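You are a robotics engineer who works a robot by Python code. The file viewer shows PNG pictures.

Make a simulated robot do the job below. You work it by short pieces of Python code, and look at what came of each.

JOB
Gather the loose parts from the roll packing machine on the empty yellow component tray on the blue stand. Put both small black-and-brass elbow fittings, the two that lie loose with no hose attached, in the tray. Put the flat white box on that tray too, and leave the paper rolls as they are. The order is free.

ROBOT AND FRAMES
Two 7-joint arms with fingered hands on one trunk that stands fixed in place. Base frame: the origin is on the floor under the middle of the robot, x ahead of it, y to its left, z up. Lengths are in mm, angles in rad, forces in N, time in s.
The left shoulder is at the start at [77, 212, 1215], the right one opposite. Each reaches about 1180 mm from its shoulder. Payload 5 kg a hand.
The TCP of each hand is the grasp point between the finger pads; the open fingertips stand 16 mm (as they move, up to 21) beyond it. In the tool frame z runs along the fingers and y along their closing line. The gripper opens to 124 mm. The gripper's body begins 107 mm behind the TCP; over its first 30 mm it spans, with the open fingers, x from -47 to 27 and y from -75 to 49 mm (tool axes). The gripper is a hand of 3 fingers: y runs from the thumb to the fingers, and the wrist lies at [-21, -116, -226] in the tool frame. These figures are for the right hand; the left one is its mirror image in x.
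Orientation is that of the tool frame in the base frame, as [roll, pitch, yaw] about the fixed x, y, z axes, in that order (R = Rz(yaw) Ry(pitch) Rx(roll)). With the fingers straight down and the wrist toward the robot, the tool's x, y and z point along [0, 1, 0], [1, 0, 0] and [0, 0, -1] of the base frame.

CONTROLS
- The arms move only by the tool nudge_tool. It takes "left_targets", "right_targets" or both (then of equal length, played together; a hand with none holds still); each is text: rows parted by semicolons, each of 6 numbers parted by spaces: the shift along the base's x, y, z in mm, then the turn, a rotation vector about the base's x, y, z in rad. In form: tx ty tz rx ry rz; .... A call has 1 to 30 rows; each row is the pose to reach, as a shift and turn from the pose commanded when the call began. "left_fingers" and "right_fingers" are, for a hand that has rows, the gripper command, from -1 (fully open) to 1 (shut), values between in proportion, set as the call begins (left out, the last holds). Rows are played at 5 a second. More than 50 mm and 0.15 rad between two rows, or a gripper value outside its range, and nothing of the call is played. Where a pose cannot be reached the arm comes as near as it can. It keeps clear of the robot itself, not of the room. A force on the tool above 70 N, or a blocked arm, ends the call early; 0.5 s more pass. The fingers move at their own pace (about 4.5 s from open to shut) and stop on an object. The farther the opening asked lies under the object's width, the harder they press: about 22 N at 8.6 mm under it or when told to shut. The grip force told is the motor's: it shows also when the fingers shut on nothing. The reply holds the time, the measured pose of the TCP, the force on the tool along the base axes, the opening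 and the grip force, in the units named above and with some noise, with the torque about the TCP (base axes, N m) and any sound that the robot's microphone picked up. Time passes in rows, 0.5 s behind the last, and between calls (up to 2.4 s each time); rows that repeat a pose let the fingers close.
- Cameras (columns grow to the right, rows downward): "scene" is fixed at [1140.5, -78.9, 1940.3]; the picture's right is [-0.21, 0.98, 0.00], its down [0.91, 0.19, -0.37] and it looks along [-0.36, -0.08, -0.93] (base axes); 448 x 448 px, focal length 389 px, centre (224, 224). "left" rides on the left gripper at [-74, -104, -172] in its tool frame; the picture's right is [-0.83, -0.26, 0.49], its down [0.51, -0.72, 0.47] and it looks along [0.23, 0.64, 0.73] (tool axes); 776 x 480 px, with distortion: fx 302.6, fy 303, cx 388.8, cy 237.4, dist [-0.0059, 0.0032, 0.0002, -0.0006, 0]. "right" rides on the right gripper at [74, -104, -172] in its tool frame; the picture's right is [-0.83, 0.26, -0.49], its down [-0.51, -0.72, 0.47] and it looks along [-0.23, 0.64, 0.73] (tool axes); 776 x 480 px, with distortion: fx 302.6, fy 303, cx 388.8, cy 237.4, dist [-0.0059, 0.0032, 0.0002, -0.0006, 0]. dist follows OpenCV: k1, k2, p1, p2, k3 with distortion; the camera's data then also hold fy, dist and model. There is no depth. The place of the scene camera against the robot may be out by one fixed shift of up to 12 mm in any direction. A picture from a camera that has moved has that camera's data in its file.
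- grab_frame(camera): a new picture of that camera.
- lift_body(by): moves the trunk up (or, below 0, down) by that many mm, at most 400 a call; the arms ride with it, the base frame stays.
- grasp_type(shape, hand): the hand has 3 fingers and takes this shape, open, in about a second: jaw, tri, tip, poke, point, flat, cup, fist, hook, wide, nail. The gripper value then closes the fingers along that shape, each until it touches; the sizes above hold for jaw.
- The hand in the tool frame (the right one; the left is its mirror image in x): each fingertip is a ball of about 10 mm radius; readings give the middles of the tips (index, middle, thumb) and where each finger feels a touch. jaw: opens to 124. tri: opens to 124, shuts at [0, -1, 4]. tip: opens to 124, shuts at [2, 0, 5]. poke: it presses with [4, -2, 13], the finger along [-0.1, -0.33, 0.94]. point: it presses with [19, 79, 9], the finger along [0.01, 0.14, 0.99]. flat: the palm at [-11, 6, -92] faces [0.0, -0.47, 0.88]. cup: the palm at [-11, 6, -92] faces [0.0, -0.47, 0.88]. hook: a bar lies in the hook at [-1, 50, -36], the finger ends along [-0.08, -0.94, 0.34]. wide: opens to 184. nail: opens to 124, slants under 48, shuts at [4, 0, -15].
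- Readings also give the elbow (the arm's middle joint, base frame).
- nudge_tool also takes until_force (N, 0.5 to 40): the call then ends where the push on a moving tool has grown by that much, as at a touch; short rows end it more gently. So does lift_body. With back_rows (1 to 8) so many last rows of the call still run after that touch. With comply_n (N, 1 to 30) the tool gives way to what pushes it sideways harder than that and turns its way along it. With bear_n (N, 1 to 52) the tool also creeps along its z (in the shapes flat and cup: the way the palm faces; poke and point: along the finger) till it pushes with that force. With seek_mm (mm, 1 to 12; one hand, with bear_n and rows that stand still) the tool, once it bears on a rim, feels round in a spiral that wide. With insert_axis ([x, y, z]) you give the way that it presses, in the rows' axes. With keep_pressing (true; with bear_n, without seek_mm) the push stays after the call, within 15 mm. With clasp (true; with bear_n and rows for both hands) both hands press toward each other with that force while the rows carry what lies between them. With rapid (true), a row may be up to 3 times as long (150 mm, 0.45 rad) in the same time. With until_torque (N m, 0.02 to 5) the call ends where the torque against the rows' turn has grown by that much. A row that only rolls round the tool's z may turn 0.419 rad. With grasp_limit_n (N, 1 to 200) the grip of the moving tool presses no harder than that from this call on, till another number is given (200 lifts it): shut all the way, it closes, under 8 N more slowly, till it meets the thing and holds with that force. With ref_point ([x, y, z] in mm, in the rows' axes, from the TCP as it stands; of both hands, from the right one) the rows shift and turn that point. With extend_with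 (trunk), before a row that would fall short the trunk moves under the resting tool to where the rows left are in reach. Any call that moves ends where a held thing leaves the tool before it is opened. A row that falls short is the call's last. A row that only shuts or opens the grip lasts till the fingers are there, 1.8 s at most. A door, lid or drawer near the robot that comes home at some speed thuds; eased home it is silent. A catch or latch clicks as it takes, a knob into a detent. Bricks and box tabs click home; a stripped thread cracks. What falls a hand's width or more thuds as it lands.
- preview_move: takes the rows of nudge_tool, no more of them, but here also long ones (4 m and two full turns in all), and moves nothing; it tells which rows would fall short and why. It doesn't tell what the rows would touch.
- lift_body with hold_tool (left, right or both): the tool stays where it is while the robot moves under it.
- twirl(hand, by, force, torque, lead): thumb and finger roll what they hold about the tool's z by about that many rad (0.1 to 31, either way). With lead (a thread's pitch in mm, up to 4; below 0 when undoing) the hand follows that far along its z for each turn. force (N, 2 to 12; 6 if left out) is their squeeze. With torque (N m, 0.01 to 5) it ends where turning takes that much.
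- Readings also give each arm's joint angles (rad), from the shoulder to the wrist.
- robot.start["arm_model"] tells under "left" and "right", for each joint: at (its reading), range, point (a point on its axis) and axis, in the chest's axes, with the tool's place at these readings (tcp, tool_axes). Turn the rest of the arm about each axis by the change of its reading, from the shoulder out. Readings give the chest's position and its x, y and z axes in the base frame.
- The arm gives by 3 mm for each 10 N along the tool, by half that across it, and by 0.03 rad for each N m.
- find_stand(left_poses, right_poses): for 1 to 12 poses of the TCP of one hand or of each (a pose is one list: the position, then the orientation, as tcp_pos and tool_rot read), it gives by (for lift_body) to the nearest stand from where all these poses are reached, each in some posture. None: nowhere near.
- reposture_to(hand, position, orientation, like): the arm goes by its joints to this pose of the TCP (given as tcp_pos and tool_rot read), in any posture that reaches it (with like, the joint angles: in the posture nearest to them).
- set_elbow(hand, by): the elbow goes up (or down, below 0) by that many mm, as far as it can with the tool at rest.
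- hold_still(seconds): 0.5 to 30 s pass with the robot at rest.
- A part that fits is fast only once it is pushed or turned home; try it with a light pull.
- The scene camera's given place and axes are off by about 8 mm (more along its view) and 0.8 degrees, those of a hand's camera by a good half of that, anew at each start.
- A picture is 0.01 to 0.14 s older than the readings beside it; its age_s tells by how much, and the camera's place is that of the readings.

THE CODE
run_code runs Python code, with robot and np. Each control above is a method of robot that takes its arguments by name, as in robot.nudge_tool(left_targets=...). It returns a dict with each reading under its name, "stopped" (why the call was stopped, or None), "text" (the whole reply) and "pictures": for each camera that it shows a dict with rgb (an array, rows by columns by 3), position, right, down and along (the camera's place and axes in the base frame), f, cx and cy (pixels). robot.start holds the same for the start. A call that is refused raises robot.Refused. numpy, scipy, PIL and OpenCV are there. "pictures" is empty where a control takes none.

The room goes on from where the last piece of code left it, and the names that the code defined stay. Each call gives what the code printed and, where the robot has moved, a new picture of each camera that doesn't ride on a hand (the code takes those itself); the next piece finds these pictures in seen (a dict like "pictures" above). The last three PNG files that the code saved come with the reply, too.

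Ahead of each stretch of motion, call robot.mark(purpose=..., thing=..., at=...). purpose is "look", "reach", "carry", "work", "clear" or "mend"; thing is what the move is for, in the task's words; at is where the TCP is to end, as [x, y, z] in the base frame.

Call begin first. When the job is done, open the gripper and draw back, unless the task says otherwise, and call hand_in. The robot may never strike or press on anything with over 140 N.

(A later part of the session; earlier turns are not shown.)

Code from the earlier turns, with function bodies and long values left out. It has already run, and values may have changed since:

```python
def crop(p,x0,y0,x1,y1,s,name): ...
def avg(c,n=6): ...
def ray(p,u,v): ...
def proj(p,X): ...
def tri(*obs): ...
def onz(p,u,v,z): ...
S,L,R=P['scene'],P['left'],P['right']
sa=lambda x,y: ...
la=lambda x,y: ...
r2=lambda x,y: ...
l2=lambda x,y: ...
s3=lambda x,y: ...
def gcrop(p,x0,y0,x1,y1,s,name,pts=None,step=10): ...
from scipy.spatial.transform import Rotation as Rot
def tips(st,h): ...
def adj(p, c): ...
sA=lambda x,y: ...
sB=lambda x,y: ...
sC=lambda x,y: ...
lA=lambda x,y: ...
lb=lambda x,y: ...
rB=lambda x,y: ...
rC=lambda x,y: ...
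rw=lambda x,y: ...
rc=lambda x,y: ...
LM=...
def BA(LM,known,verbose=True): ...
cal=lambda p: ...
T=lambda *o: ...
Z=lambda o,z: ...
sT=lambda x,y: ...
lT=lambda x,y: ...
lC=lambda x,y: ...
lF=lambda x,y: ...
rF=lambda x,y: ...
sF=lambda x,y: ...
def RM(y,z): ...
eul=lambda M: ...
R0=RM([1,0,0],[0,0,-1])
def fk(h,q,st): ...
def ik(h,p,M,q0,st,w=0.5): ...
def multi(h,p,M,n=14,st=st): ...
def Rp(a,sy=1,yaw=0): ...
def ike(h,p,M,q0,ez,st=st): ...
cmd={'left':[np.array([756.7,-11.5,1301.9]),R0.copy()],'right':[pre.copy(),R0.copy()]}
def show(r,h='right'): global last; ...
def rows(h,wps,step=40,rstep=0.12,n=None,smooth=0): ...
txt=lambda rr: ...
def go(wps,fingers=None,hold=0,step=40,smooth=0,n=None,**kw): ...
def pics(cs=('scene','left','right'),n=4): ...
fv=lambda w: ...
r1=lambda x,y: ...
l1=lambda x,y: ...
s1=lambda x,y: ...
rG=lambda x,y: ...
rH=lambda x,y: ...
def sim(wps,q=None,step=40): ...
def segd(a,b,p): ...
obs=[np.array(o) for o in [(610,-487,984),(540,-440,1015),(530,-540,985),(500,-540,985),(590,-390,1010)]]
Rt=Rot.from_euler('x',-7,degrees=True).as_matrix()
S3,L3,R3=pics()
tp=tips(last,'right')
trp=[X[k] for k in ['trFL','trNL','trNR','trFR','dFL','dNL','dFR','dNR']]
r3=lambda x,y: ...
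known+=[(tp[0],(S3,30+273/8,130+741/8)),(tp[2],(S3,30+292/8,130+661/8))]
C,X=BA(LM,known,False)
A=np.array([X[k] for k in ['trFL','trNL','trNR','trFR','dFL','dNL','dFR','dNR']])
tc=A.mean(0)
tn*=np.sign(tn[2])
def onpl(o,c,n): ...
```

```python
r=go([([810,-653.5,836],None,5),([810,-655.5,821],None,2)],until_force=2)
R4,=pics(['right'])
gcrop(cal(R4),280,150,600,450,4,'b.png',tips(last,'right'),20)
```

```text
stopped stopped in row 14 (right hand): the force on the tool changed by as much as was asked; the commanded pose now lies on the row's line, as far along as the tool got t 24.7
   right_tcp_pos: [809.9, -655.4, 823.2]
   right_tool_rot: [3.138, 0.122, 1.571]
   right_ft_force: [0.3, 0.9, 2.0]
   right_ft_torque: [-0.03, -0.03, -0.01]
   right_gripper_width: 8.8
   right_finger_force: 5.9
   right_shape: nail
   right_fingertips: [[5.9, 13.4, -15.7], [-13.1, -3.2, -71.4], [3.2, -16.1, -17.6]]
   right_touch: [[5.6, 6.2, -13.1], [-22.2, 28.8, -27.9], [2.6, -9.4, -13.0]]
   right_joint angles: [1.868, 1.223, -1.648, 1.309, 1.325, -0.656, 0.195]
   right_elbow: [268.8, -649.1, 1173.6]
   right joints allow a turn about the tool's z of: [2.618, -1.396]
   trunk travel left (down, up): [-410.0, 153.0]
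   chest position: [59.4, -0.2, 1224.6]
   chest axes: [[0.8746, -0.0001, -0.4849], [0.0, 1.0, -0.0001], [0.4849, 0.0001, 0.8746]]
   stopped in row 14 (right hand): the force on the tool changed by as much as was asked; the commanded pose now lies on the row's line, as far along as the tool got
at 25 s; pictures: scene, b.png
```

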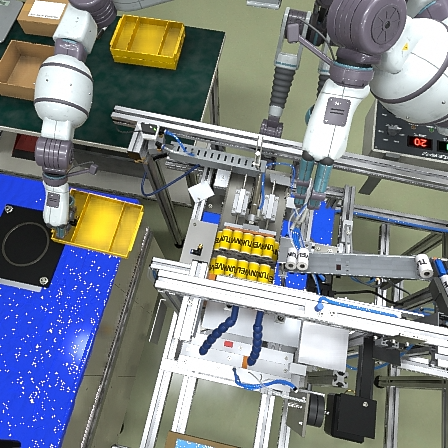

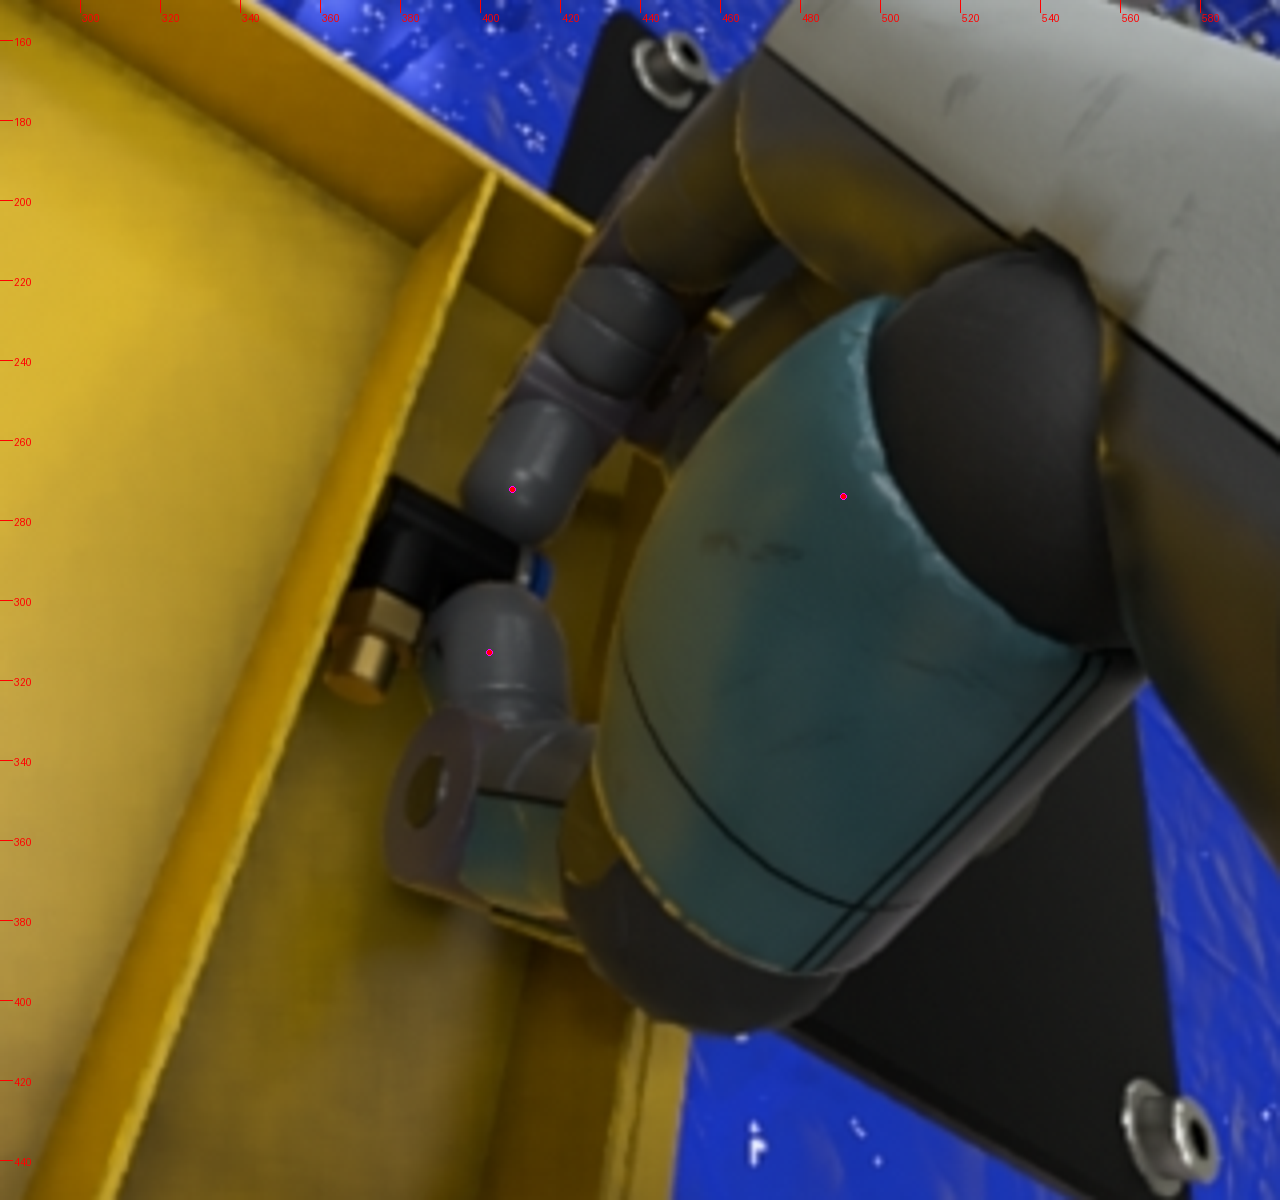

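```python
robot.mark(purpose='clear',thing='near elbow fitting',at=[808,-640,920])
p=cmd['right'][0].copy()
r=go([(p+tn*2.5,None,0.8),(p+tn*10,None,4),(p+tn*45,None,12),([808,-640,920],None,25)],fingers=fv(20))
R4,=pics(['right'])
gcrop(cal(R4),240,150,560,450,4,'c.png',tips(last,'right'),20)
```

```text
stopped None t 28.2
   right_tcp_pos: [807.7, -639.0, 919.3]
   right_tool_rot: [3.141, 0.124, 1.57]
   right_ft_force: [-0.1, -0.7, 0.7]
   right_ft_torque: [-0.01, -0.04, 0.03]
   right_gripper_width: 20.1
   right_finger_force: 0.1
   right_shape: nail
   right_fingertips: [[4.8, 20.4, -14.1], [-13.3, -4.7, -57.4], [3.0, -21.0, -16.2]]
   right_joint angles: [1.984, 1.267, -1.6, 1.405, 1.316, -0.833, 0.206]
   right_elbow: [254.5, -656.2, 1198.4]
   right joints allow a turn about the tool's z of: [2.967, -1.571]
   trunk travel left (down, up): [-410.0, 153.0]
   chest position: [59.8, 0.2, 1224.9]
   chest axes: [[0.8749, -0.0003, -0.4843], [0.0002, 1.0, -0.0003], [0.4843, 0.0002, 0.8749]]
at 28 s; pictures: scene, c.png
```

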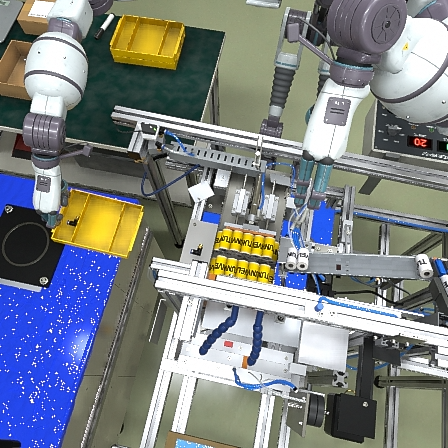

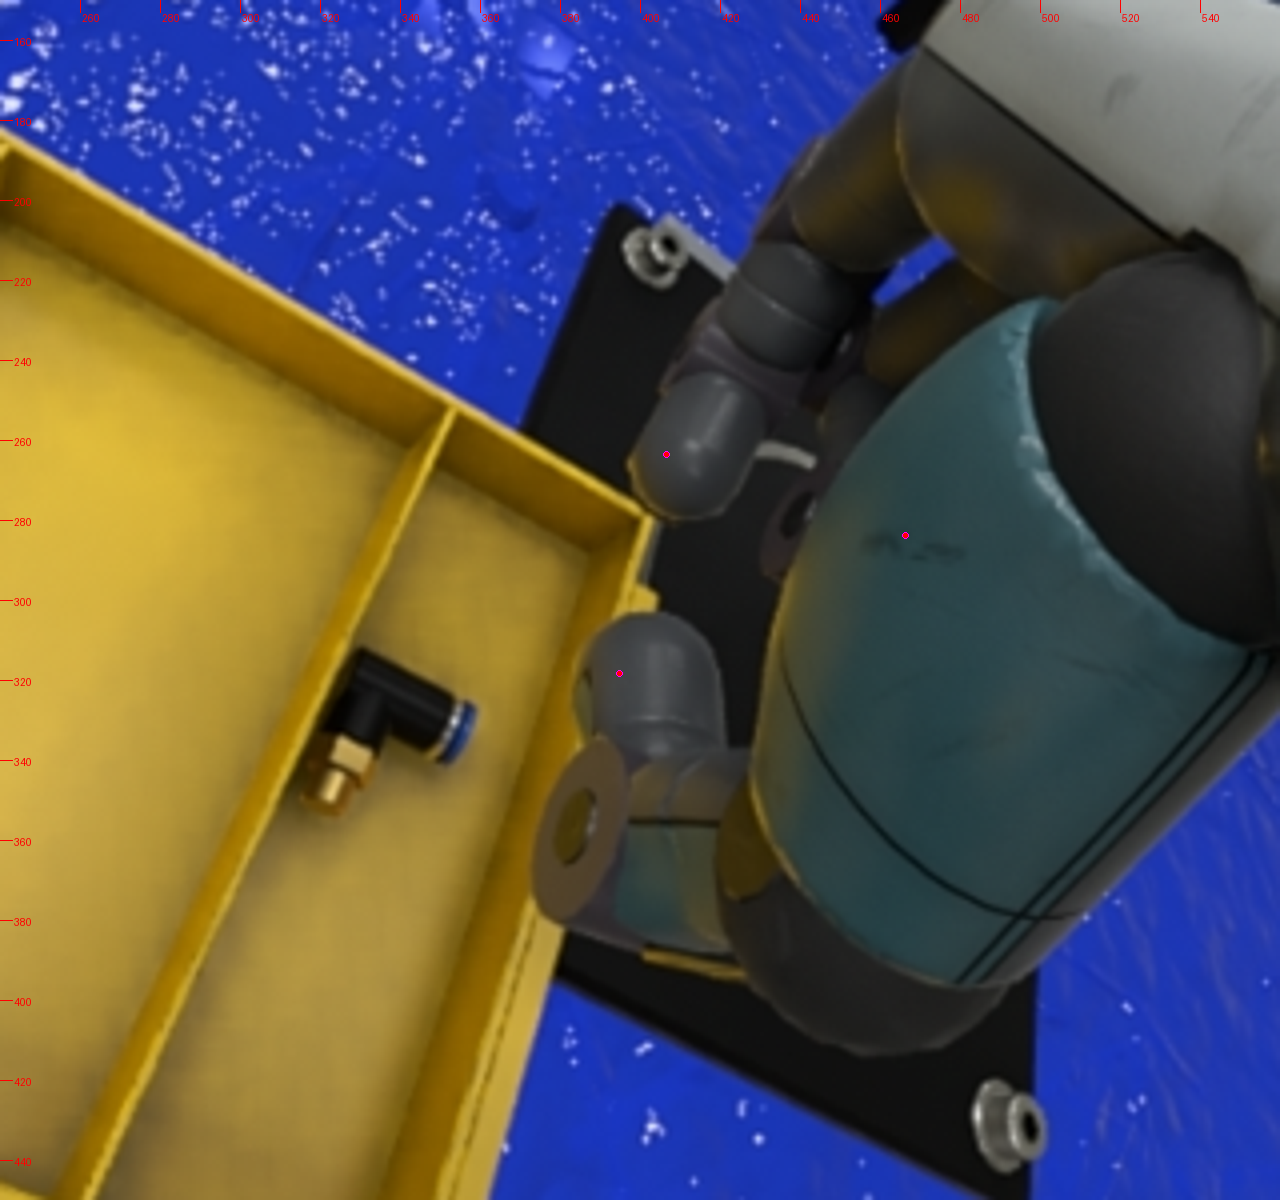

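```python
robot.mark(purpose='reach',thing='far elbow fitting',at=[833,-253,885])
r=robot.grasp_type(shape='tip',hand='right');show(r)
Ry=lambda d:Rot.from_euler('y',-d,degrees=True).as_matrix()
Rf=Ry(7)@R0
r=go([([795,-560,965],None,22),([792,-330,975],Rf,28),([808,-258,950],None,16),([818,-254,925],None,8)],fingers=fv(21),smooth=2)
S5,L5,R5=pics()
tp=tips(last,'right')
gcrop(cal(S5),160,190,230,280,12,'a.png',tp)
gcrop(cal(L5),560,200,720,360,7,'b.png',tp,20)
gcrop(cal(R5),300,130,520,390,5,'c.png',tp,20)
```

```text
stopped None t 29.1
   right_tcp_pos: [807.8, -639.4, 919.0]
   right_tool_rot: [-3.14, 0.124, 1.569]
   right_ft_force: [0.6, 0.7, -0.1]
   right_ft_torque: [-0.02, -0.01, -0.05]
   right_gripper_width: 111.7
   right_finger_force: 0.0
   right_shape: tip
   right_fingertips: [[-0.3, 69.5, 3.6], [-13.3, -4.7, -57.4], [1.1, -70.2, 2.3]]
   right_joint angles: [1.984, 1.267, -1.599, 1.403, 1.318, -0.834, 0.204]
   right_elbow: [254.5, -656.2, 1198.4]
   trunk travel left (down, up): [-410.0, 153.0]
   chest position: [59.9, -0.1, 1224.9]
   chest axes: [[0.8748, 0.0, -0.4844], [0.0, 1.0, 0.0], [0.4844, 0.0, 0.8748]]
stopped None t 34.0
   right_tcp_pos: [817.8, -253.7, 923.1]
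   right_tool_rot: [3.02, 0.003, 1.566]
   right_ft_force: [-0.8, -0.6, -0.3]
   right_ft_torque: [0.0, -0.01, 0.0]
   right_gripper_width: 20.5
   right_finger_force: 0.0
   right_shape: tip
   right_fingertips: [[2.6, 20.4, 5.3], [-12.3, -4.3, -57.0], [0.7, -21.5, 4.1]]
   right_joint angles: [1.957, 0.984, -1.592, 1.862, 0.798, -1.04, 1.107]
   right_elbow: [370.9, -588.6, 1178.9]
   right joints allow a turn about the tool's z of: [2.094, -3.665]
   trunk travel left (down, up): [-410.0, 153.0]
   chest position: [59.7, -1.3, 1224.9]
   chest axes: [[0.8745, 0.0, -0.4851], [0.0, 1.0, 0.0], [0.4851, 0.0, 0.8745]]
at 34 s; pictures: scene, a.png, b.png, c.png
```

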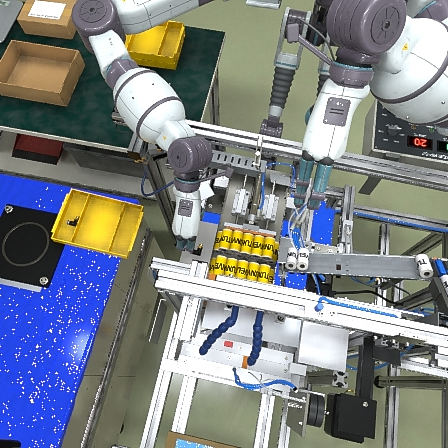

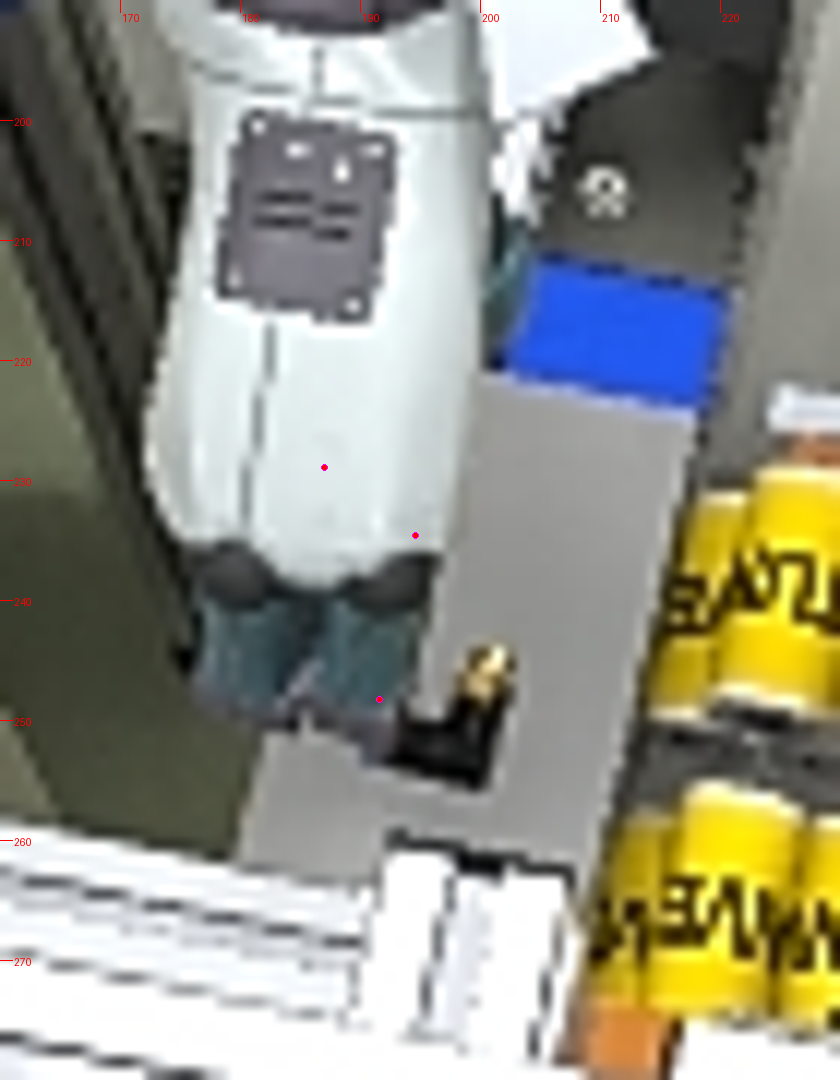

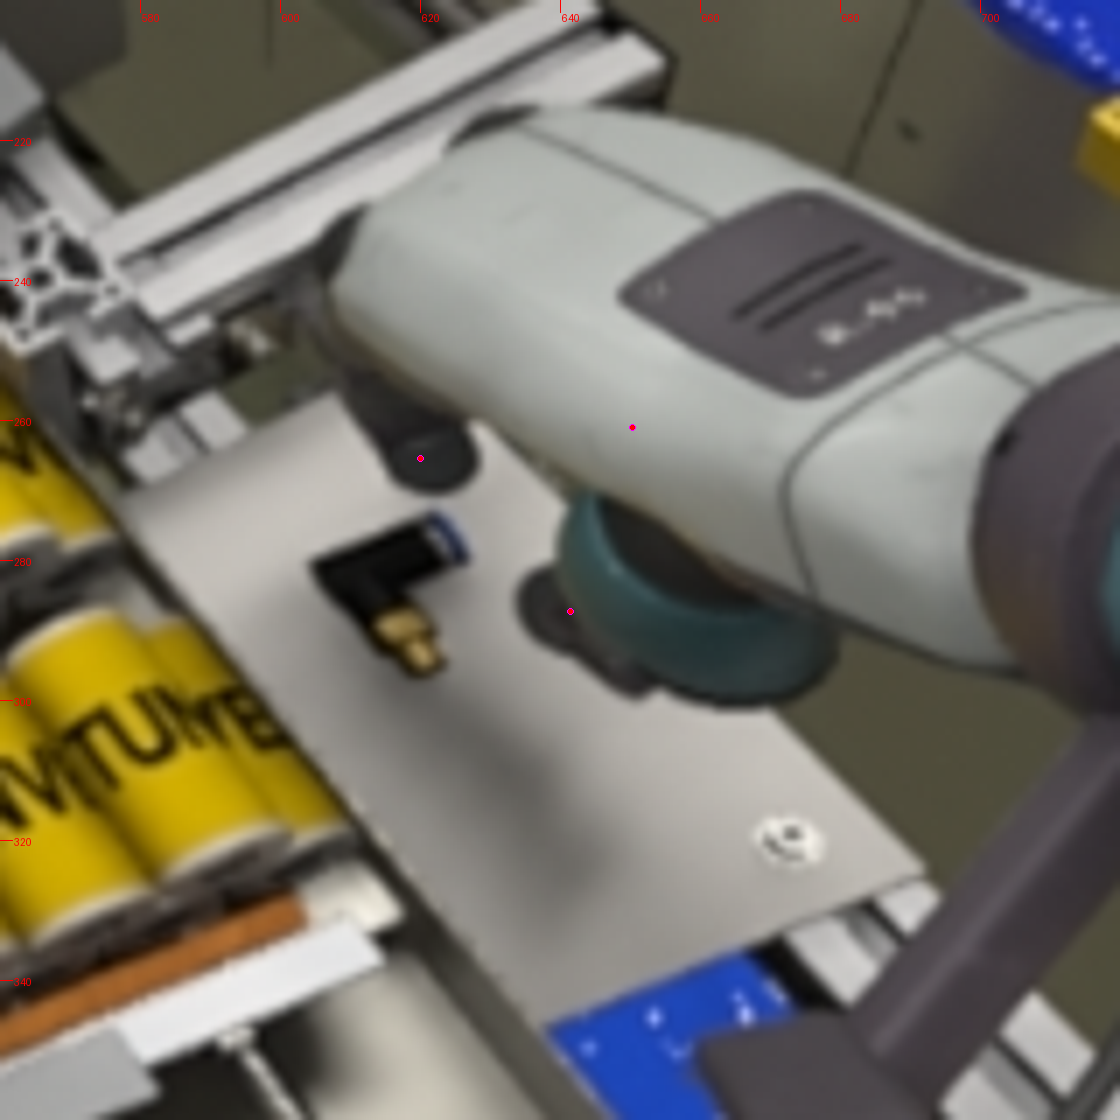

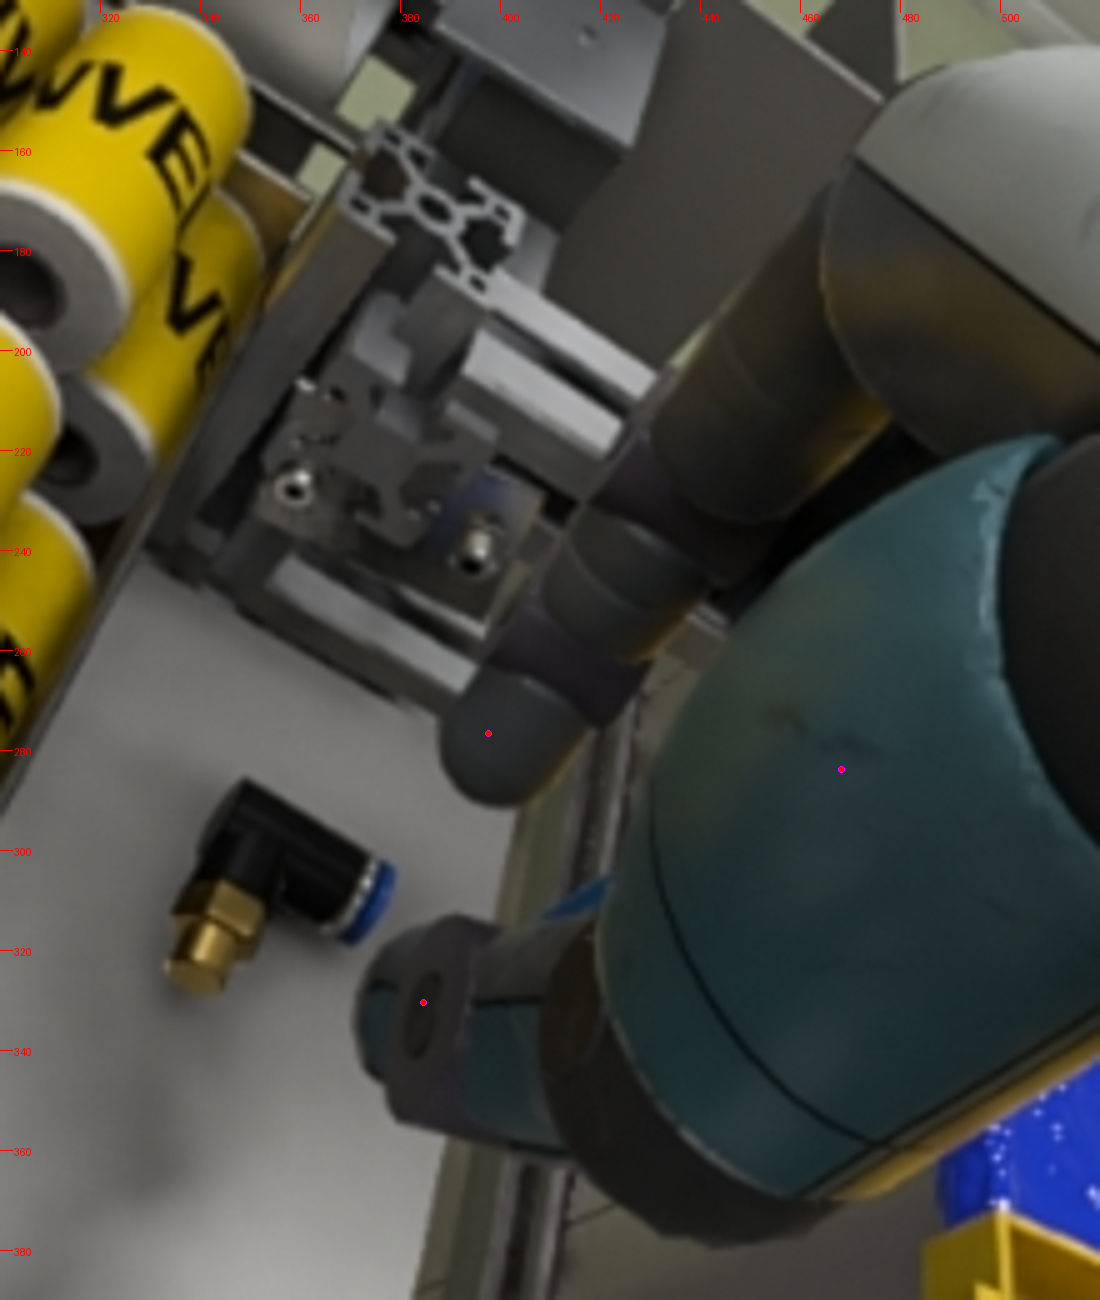

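```python
s5=lambda x,y:(S5,160+x/12,190+y/12);l5=lambda x,y:(L5,560+x/7,200+y/7);r5=lambda x,y:(R5,300+x/5,130+y/5)
print('PIP',T(s5(385,765),l5(287,292),r5(668,365)))
for z in [955,965,975]: print(z,Z(s5(350,757),z),Z(s5(240,730),z))
print('collet',T(l5(448,538),r5(368,902)),'thread',T(l5(430,668),r5(195,975),s5(487,645)))
for o in [r5(245,777),r5(388,860),r5(350,947),r5(280,893),r5(195,975),r5(368,902)]: print(Z(o,876))
print('rail',T(lF(310,485),rF(755,265),rH(388,467),r5(466,375)),'bolt',T(rH(405,682),r5(473,560),rF(828,412)),T(rH(200,592),r5(292,488)))
```

```text
PIP (array([ 867.1, -239.8,  970.7]), [1.7, 0.6, 1.7])
955 [ 863.3 -248.7  955. ] [ 862. -274.  955.]
965 [ 866.1 -247.   965. ] [ 864.8 -272.   965. ]
975 [ 868.9 -245.4  975. ] [ 867.7 -270.1  975. ]
collet (array([ 833.8, -257.1,  876. ]), [0.3, 0.3]) thread (array([ 808.1, -234.7,  877.2]), [1.1, 0.7, 1.6])
[ 843.8 -230.7  876. ]
[ 842.9 -258.9  876. ]
[ 824.7 -256.6  876. ]
[ 827.5 -242.7  876. ]
[ 808.4 -234.3  876. ]
[ 833.7 -257.5  876. ]
rail (array([ 888.2, -225.3,  936.8]), [0.9, 0.8, 1.0, 0.9]) bolt (array([ 883.1, -246.2,  907.6]), [0.6, 0.5, 0.5]) (array([ 882.6, -214. ,  900.6]), [0.2, 0.2])
at 34 s; pictures: none, as the robot has not moved
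```

```python
r=go([([831,-252,906],None,5),([833,-252,897],None,4),([833,-252,890],None,3),([833,-252,883],None,1.5)],until_force=2)
S6,L6,R6=pics()
tp=tips(last,'right')
gcrop(cal(S6),160,190,230,280,10,'a.png',tp)
gcrop(cal(L6),560,200,720,360,6,'b.png',tp,20)
gcrop(cal(R6),300,130,520,390,5,'c.png',tp,20)
```

```text
stopped stopped in row 13 (right hand): the force on the tool changed by as much as was asked; the commanded pose now lies on the row's line, as far along as the tool got t 37.2
   right_tcp_pos: [833.7, -251.8, 886.4]
   right_tool_rot: [3.02, 0.003, 1.566]
   right_ft_force: [0.5, -0.2, 0.9]
   right_ft_torque: [0.04, -0.02, 0.02]
   right_gripper_width: 20.4
   right_finger_force: 0.0
   right_shape: tip
   right_fingertips: [[2.6, 20.4, 5.3], [-12.3, -4.3, -57.0], [0.1, -21.3, 2.6]]
   right_joint angles: [1.901, 0.949, -1.59, 1.799, 0.752, -0.997, 1.114]
   right_elbow: [378.4, -583.4, 1160.0]
   right joints allow a turn about the tool's z of: [2.269, -3.491]
   trunk travel left (down, up): [-410.0, 154.0]
   chest position: [59.7, -1.3, 1224.9]
   chest axes: [[0.8744, 0.0, -0.4852], [0.0, 1.0, 0.0], [0.4852, 0.0, 0.8744]]
   stopped in row 13 (right hand): the force on the tool changed by as much as was asked; the commanded pose now lies on the row's line, as far along as the tool got
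at 37 s; pictures: scene, a.png, b.png, c.png
```

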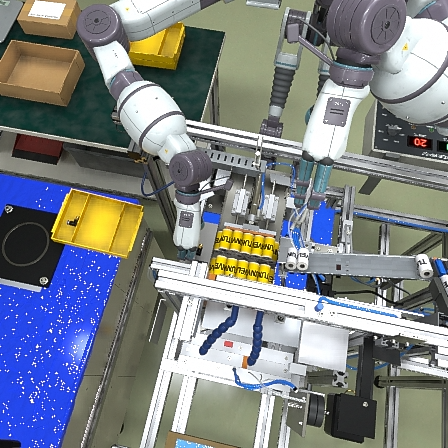

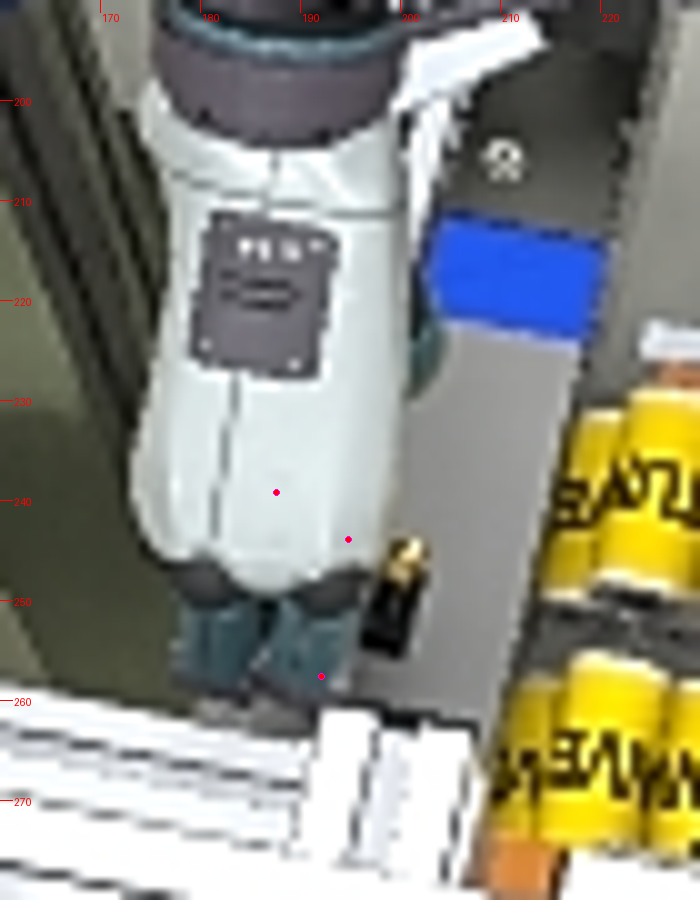

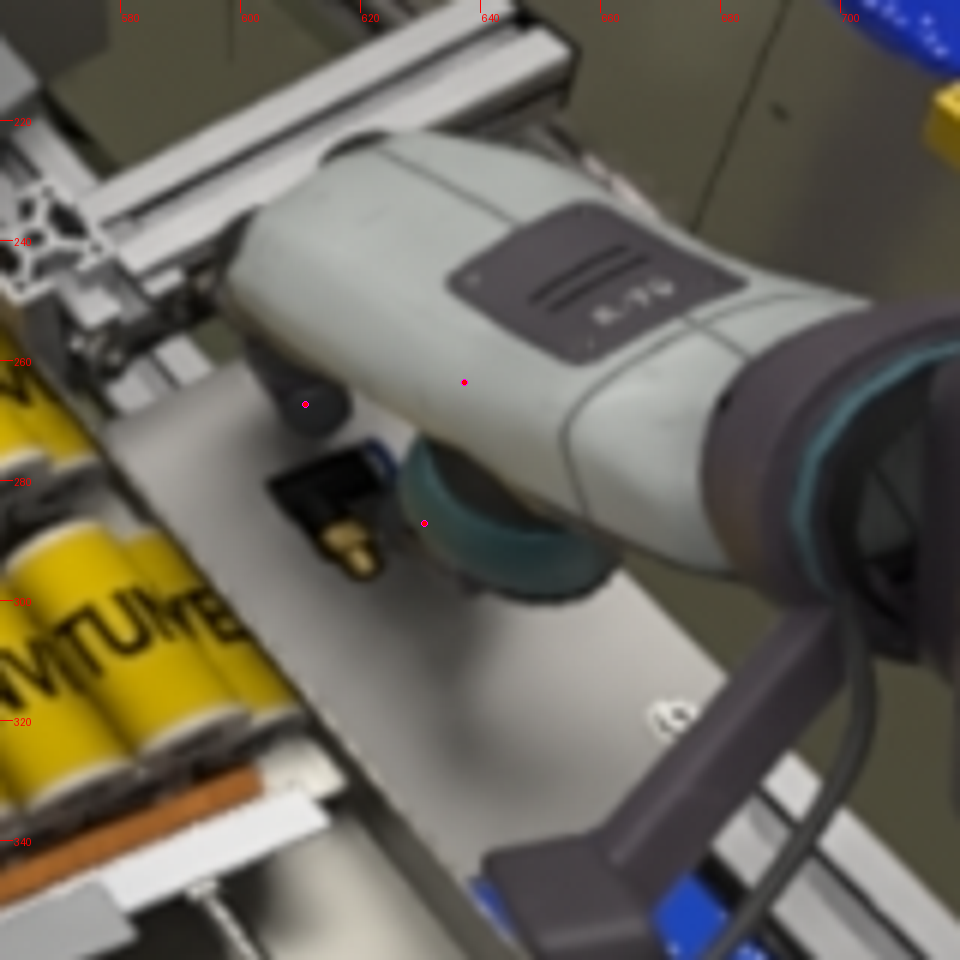

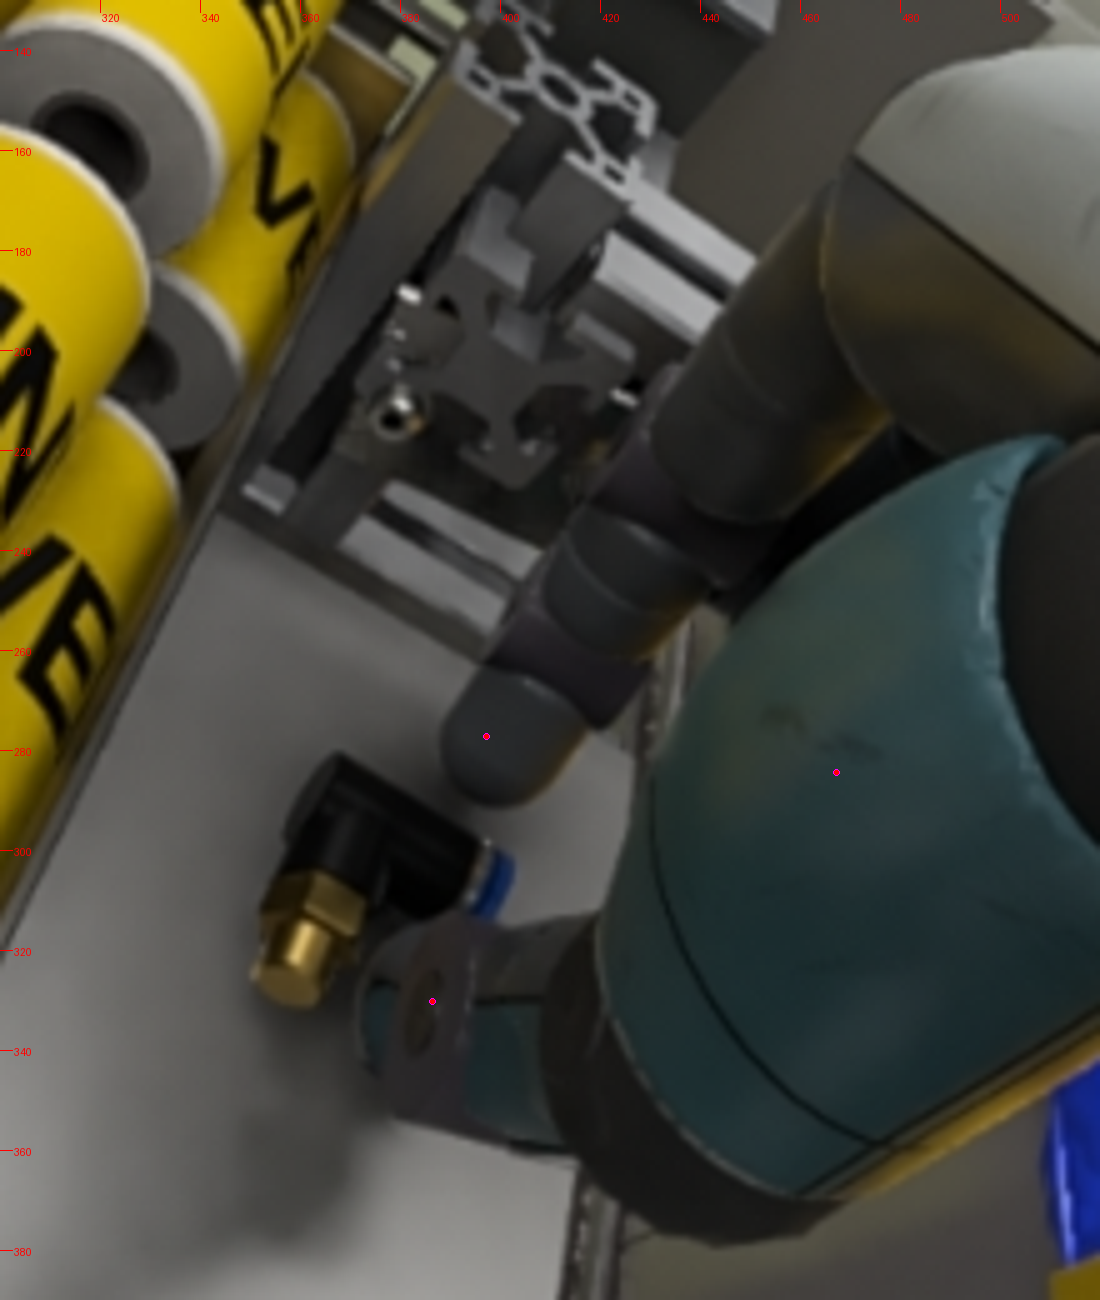

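```python
r=go([([833.5,-251.5,885.2],None)],fingers=1,hold=8,grasp_limit_n=6)
p=cmd['right'][0].copy()
if 6<r['right_gripper_width']<18 and r['right_finger_force']>3:
    robot.mark(purpose='carry',thing='far elbow fitting',at=[760,-655,843])
    r=go([(p+[-1,0,12],None,6),(p+[-10,0,36],None,8)])
L6,R6=pics(['left','right'])
tp=tips(last,'right')
gcrop(cal(L6),560,200,720,360,6,'b.png',tp,20)
gcrop(cal(R6),300,130,520,390,5,'c.png',tp,20)
```

```text
stopped None t 39.0
   right_tcp_pos: [833.8, -251.6, 885.9]
   right_tool_rot: [3.02, 0.003, 1.566]
   right_ft_force: [-0.6, 0.3, 2.3]
   right_mean force: [-0.13, -0.25, 1.84]
   right_ft_torque: [-0.03, -0.01, -0.02]
   right_gripper_width: 6.9
   right_finger_force: 5.6
   right_shape: tip
   right_fingertips: [[3.0, 13.0, 6.3], [-12.8, -4.0, -66.3], [0.9, -15.2, 3.0]]
   right_touch: [[2.5, 5.8, 8.8], -, [0.7, -7.3, 8.2]]
   right_joint angles: [1.901, 0.951, -1.59, 1.801, 0.749, -0.998, 1.117]
   right_elbow: [378.4, -583.4, 1160.0]
   right joints allow a turn about the tool's z of: [2.269, -3.491]
   trunk travel left (down, up): [-410.0, 154.0]
   chest position: [59.5, -1.3, 1224.9]
   chest axes: [[0.8745, 0.0, -0.485], [0.0, 1.0, 0.0], [0.485, 0.0, 0.8745]]
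stopped stopped in row 4 (right hand): the held thing left the tool; the commanded pose is now the measured one t 40.1
   right_tcp_pos: [829.2, -250.6, 907.2]
   right_tool_rot: [3.018, 0.003, 1.566]
   right_ft_force: [0.0, 0.2, -0.3]
   right_ft_torque: [-0.01, 0.03, -0.03]
   right_gripper_width: 0.0
   right_finger_force: 0.9
   right_shape: tip
   right_fingertips: [[2.6, 10.7, 5.8], [-13.2, -5.6, -57.2], [-0.6, -11.0, 4.3]]
   right_joint angles: [1.918, 0.963, -1.573, 1.826, 0.775, -1.026, 1.101]
   right_elbow: [372.7, -580.8, 1166.6]
   right joints allow a turn about the tool's z of: [2.269, -3.665]
   trunk travel left (down, up): [-410.0, 154.0]
   chest position: [59.6, -1.2, 1224.9]
   chest axes: [[0.8745, 0.0, -0.4851], [-0.0001, 1.0, 0.0], [0.4851, 0.0001, 0.8745]]
   stopped in row 4 (right hand): the held thing left the tool; the commanded pose is now the measured one
at 40 s; pictures: scene, b.png, c.png
```

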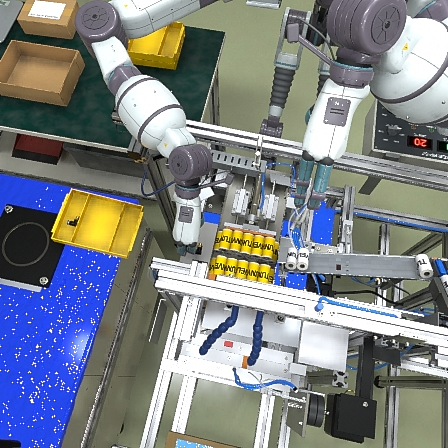

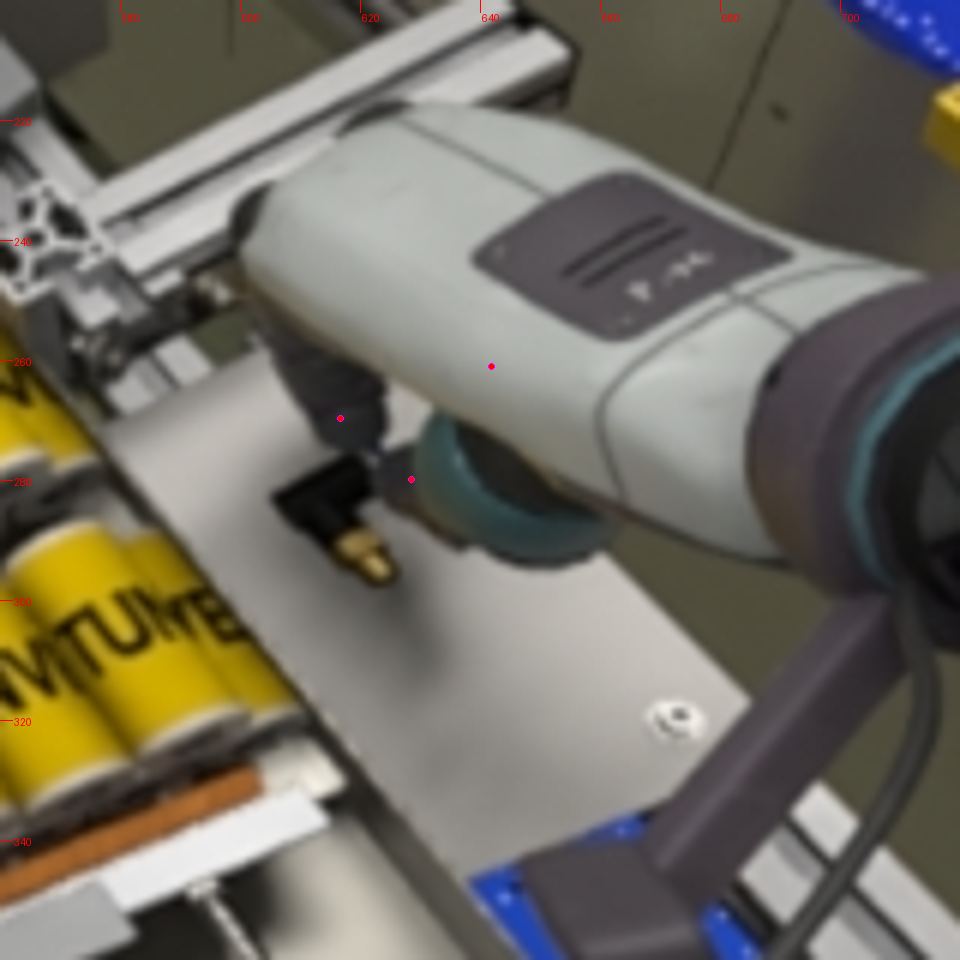

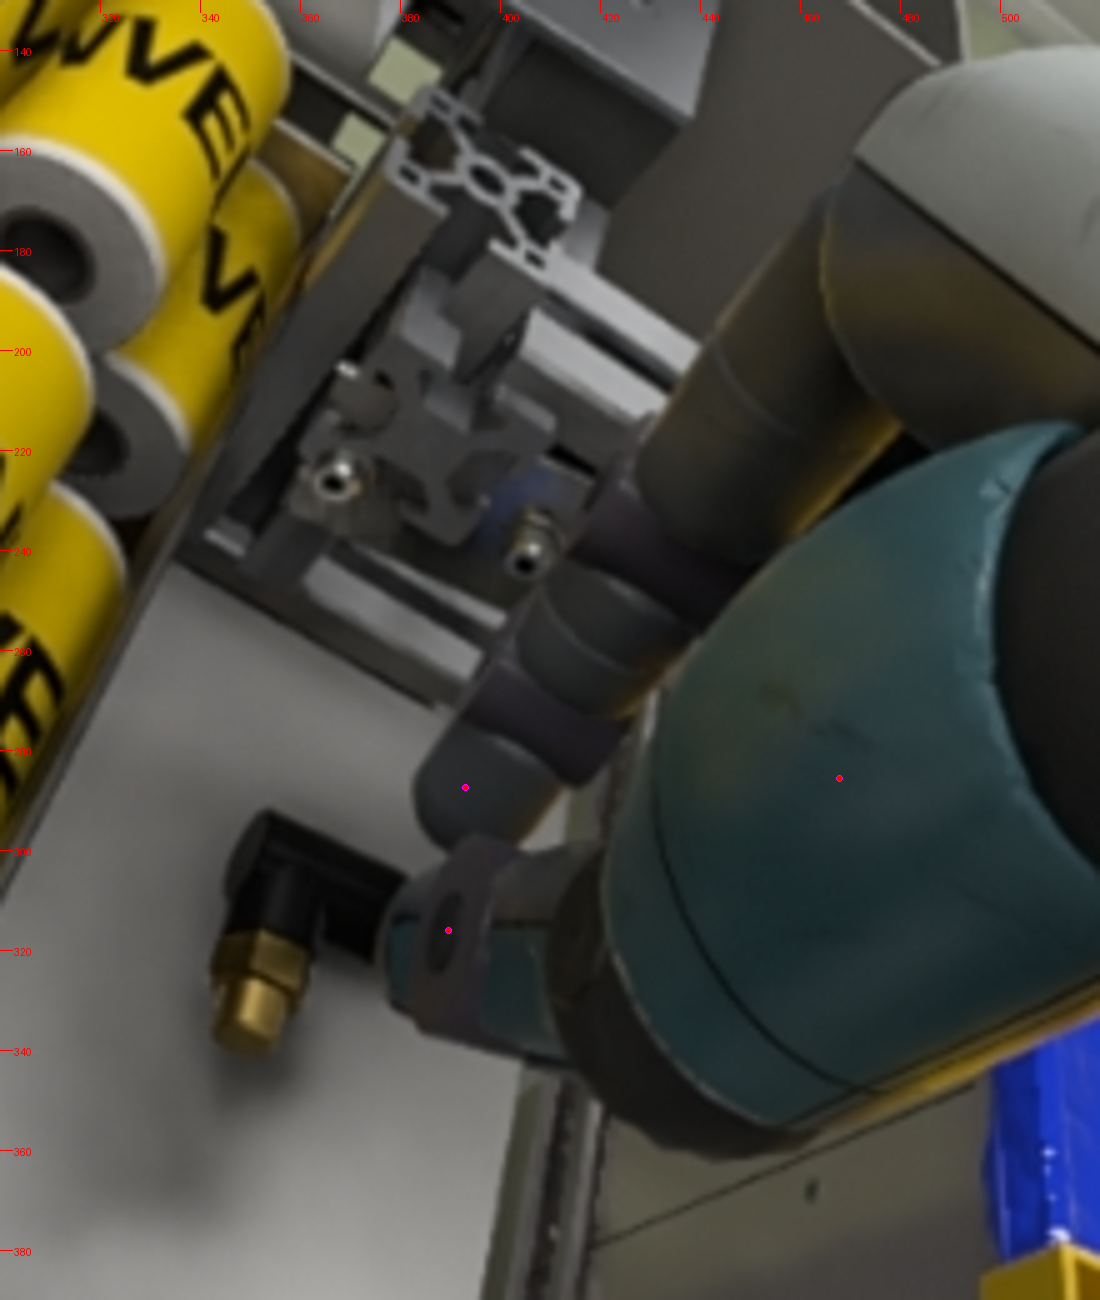

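```python
r6=lambda x,y:(R6,300+x/5,130+y/5);l6=lambda x,y:(L6,560+x/6,200+y/6)
print('thread',T(l6(385,578),r6(243,1035)),'corner',T(l6(272,497),r6(268,809)))
for o in [r6(268,809),r6(405,877),r6(325,935),r6(375,962),r6(243,1035),l6(272,497),l6(355,457)]: print(Z(o,876))
print('before',Z(r5(245,777),876),Z(r5(372,853),876),Z(r5(280,905),876),Z(r5(325,928),876),Z(l5(308,567),876),Z(l5(425,517),876))
```

```text
thread (array([ 805.8, -236.3,  876.6]), [0.2, 0.2]) corner (array([ 836.1, -227. ,  882.1]), [0.5, 0.5])
[ 840.4 -229.2  876. ]
[ 841.4 -253.6  876. ]
[ 825.7 -243.8  876. ]
[ 825.6 -252.5  876. ]
[ 806.1 -236.6  876. ]
[ 838. -228.  876.]
[ 838.2 -251.8  876. ]
before [ 843.8 -230.7  876. ] [ 842.6 -255.8  876. ] [ 825.6 -243.3  876. ] [ 825.7 -251.6  876. ] [ 841.7 -228.3  876. ] [ 840.5 -256.2  876. ]
at 40 s; pictures: none, as the robot has not moved
```

```python
robot.mark(purpose='mend',thing='far elbow fitting',at=[831,-252.5,882])
Rf=Ry(3)@R0
r=go([([830.5,-252.5,901],Rf,1.3),([831,-252.5,885.5],None,4)],fingers=fv(21.5))
r=go([([831,-252.5,884.5],None)],hold=5,bear_n=3)
R6,=pics(['right'])
gcrop(cal(R6),300,130,520,390,4,'c.png',tips(last,'right'),20)
```

```text
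stopped None t 42.3
   right_tcp_pos: [829.8, -252.3, 885.7]
   right_tool_rot: [3.084, 0.002, 1.566]
   right_ft_force: [-0.1, -0.1, -0.2]
   right_ft_torque: [-0.01, 0.02, -0.02]
   right_gripper_width: 19.4
   right_finger_force: 0.2
   right_shape: tip
   right_fingertips: [[2.6, 19.4, 5.4], [-12.8, -5.1, -56.2], [0.4, -20.9, 4.7]]
   right_joint angles: [1.904, 0.939, -1.574, 1.773, 0.838, -1.03, 1.051]
   right_elbow: [383.4, -577.3, 1158.9]
   right joints allow a turn about the tool's z of: [2.269, -3.491]
   trunk travel left (down, up): [-410.0, 154.0]
   chest position: [59.9, -1.4, 1224.9]
   chest axes: [[0.8744, 0.0, -0.4853], [0.0, 1.0, 0.0001], [0.4853, 0.0, 0.8744]]
stopped None t 43.7
   right_tcp_pos: [831.0, -253.1, 884.7]
   right_tool_rot: [3.084, 0.002, 1.566]
   right_ft_force: [-0.5, -1.1, 3.8]
   right_mean force: [-0.3, 0.04, 3.19]
   right_ft_torque: [0.04, 0.06, 0.03]
   right_gripper_width: 21.3
   right_finger_force: 0.2
   right_shape: tip
   right_fingertips: [[2.6, 19.4, 5.4], [-12.8, -5.1, -56.2], [-0.1, -22.6, 3.2]]
   right_touch: [-, -, [5.1, -27.2, 16.3]]
   right_joint angles: [1.902, 0.937, -1.573, 1.772, 0.84, -1.028, 1.049]
   right_elbow: [381.0, -578.2, 1160.4]
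   right joints allow a turn about the tool's z of: [2.269, -3.491]
   trunk travel left (down, up): [-410.0, 154.0]
   chest position: [59.4, -1.3, 1224.9]
   chest axes: [[0.8746, 0.0, -0.4849], [0.0, 1.0, 0.0], [0.4849, 0.0, 0.8746]]
at 44 s; pictures: scene, c.png
```

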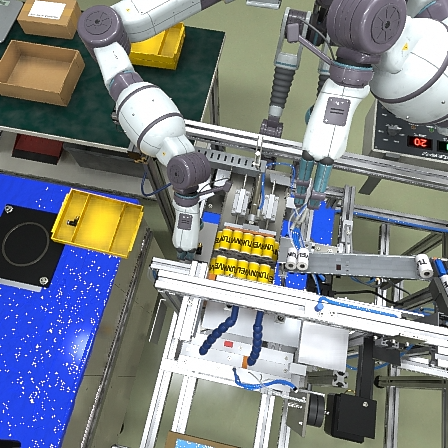

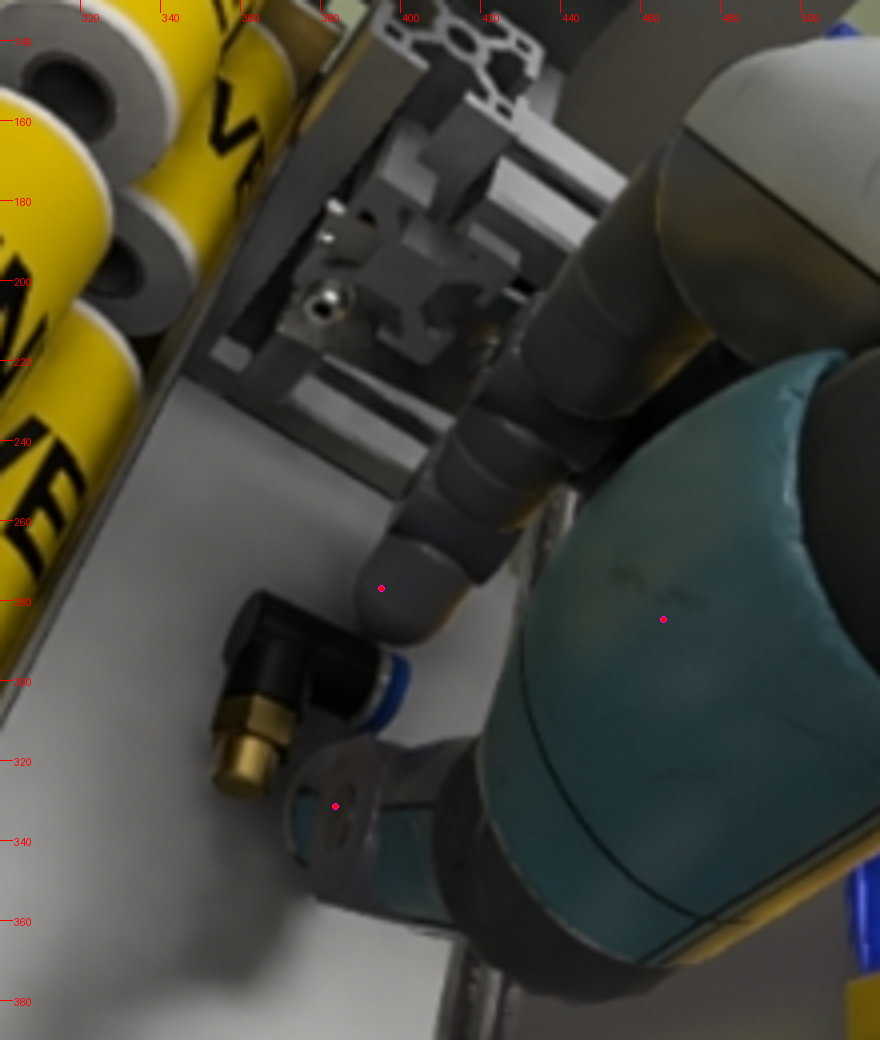

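```python
robot.mark(purpose='mend',thing='far elbow fitting',at=[799,-251.5,886])
r=go([([832.5,-251.5,886.0],None)],fingers=1,hold=7,grasp_limit_n=3)
print(r['right_gripper_width'])
if r['right_gripper_width']>5:
    r=go([([799,-251.5,886.0],None,4.5)])
L6,R6=pics(['left','right'])
tp=tips(last,'right')
gcrop(cal(L6),560,200,720,360,6,'b.png',tp,20)
gcrop(cal(R6),300,130,520,390,5,'c.png',tp,20)
```

```text
stopped None t 45.4
   right_tcp_pos: [833.1, -251.5, 884.4]
   right_tool_rot: [3.083, 0.001, 1.567]
   right_ft_force: [-0.1, 0.0, 1.4]
   right_mean force: [0.11, 0.07, 1.0]
   right_ft_torque: [-0.01, 0.01, -0.03]
   right_gripper_width: 6.3
   right_finger_force: 2.5
   right_shape: tip
   right_fingertips: [[2.6, 12.5, 5.6], [-12.0, -4.2, -62.0], [0.2, -16.8, 4.0]]
   right_touch: [[2.8, 5.1, 8.1], -, [0.0, -8.9, 7.0]]
   right_joint angles: [1.902, 0.934, -1.573, 1.768, 0.838, -1.03, 1.051]
   right_elbow: [381.2, -572.9, 1159.9]
   right joints allow a turn about the tool's z of: [2.269, -3.491]
   trunk travel left (down, up): [-410.0, 154.0]
   chest position: [59.6, -1.2, 1224.9]
   chest axes: [[0.8745, 0.0, -0.4851], [0.0, 1.0, 0.0], [0.4851, 0.0, 0.8745]]
6.3
stopped None t 47.3
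   right_tcp_pos: [797.4, -250.4, 885.6]
   right_tool_rot: [3.083, 0.001, 1.567]
   right_ft_force: [2.0, -0.4, 2.5]
   right_ft_torque: [0.01, -0.04, -0.02]
   right_gripper_width: 6.3
   right_finger_force: 3.3
   right_shape: tip
   right_fingertips: [[2.4, 13.2, 6.6], [-12.9, -3.9, -63.8], [0.1, -15.9, 4.0]]
   right_touch: [[3.3, 6.5, 8.4], -, [1.6, -8.9, 7.1]]
   right_joint angles: [1.883, 0.983, -1.562, 1.866, 0.805, -1.061, 1.093]
   right_elbow: [367.7, -591.3, 1155.3]
   right joints allow a turn about the tool's z of: [2.094, -3.665]
   trunk travel left (down, up): [-410.0, 154.0]
   chest position: [59.5, -1.3, 1224.9]
   chest axes: [[0.8745, 0.0001, -0.4849], [-0.0001, 1.0, 0.0], [0.4849, 0.0001, 0.8745]]
at 47 s; pictures: scene, b.png, c.png
```

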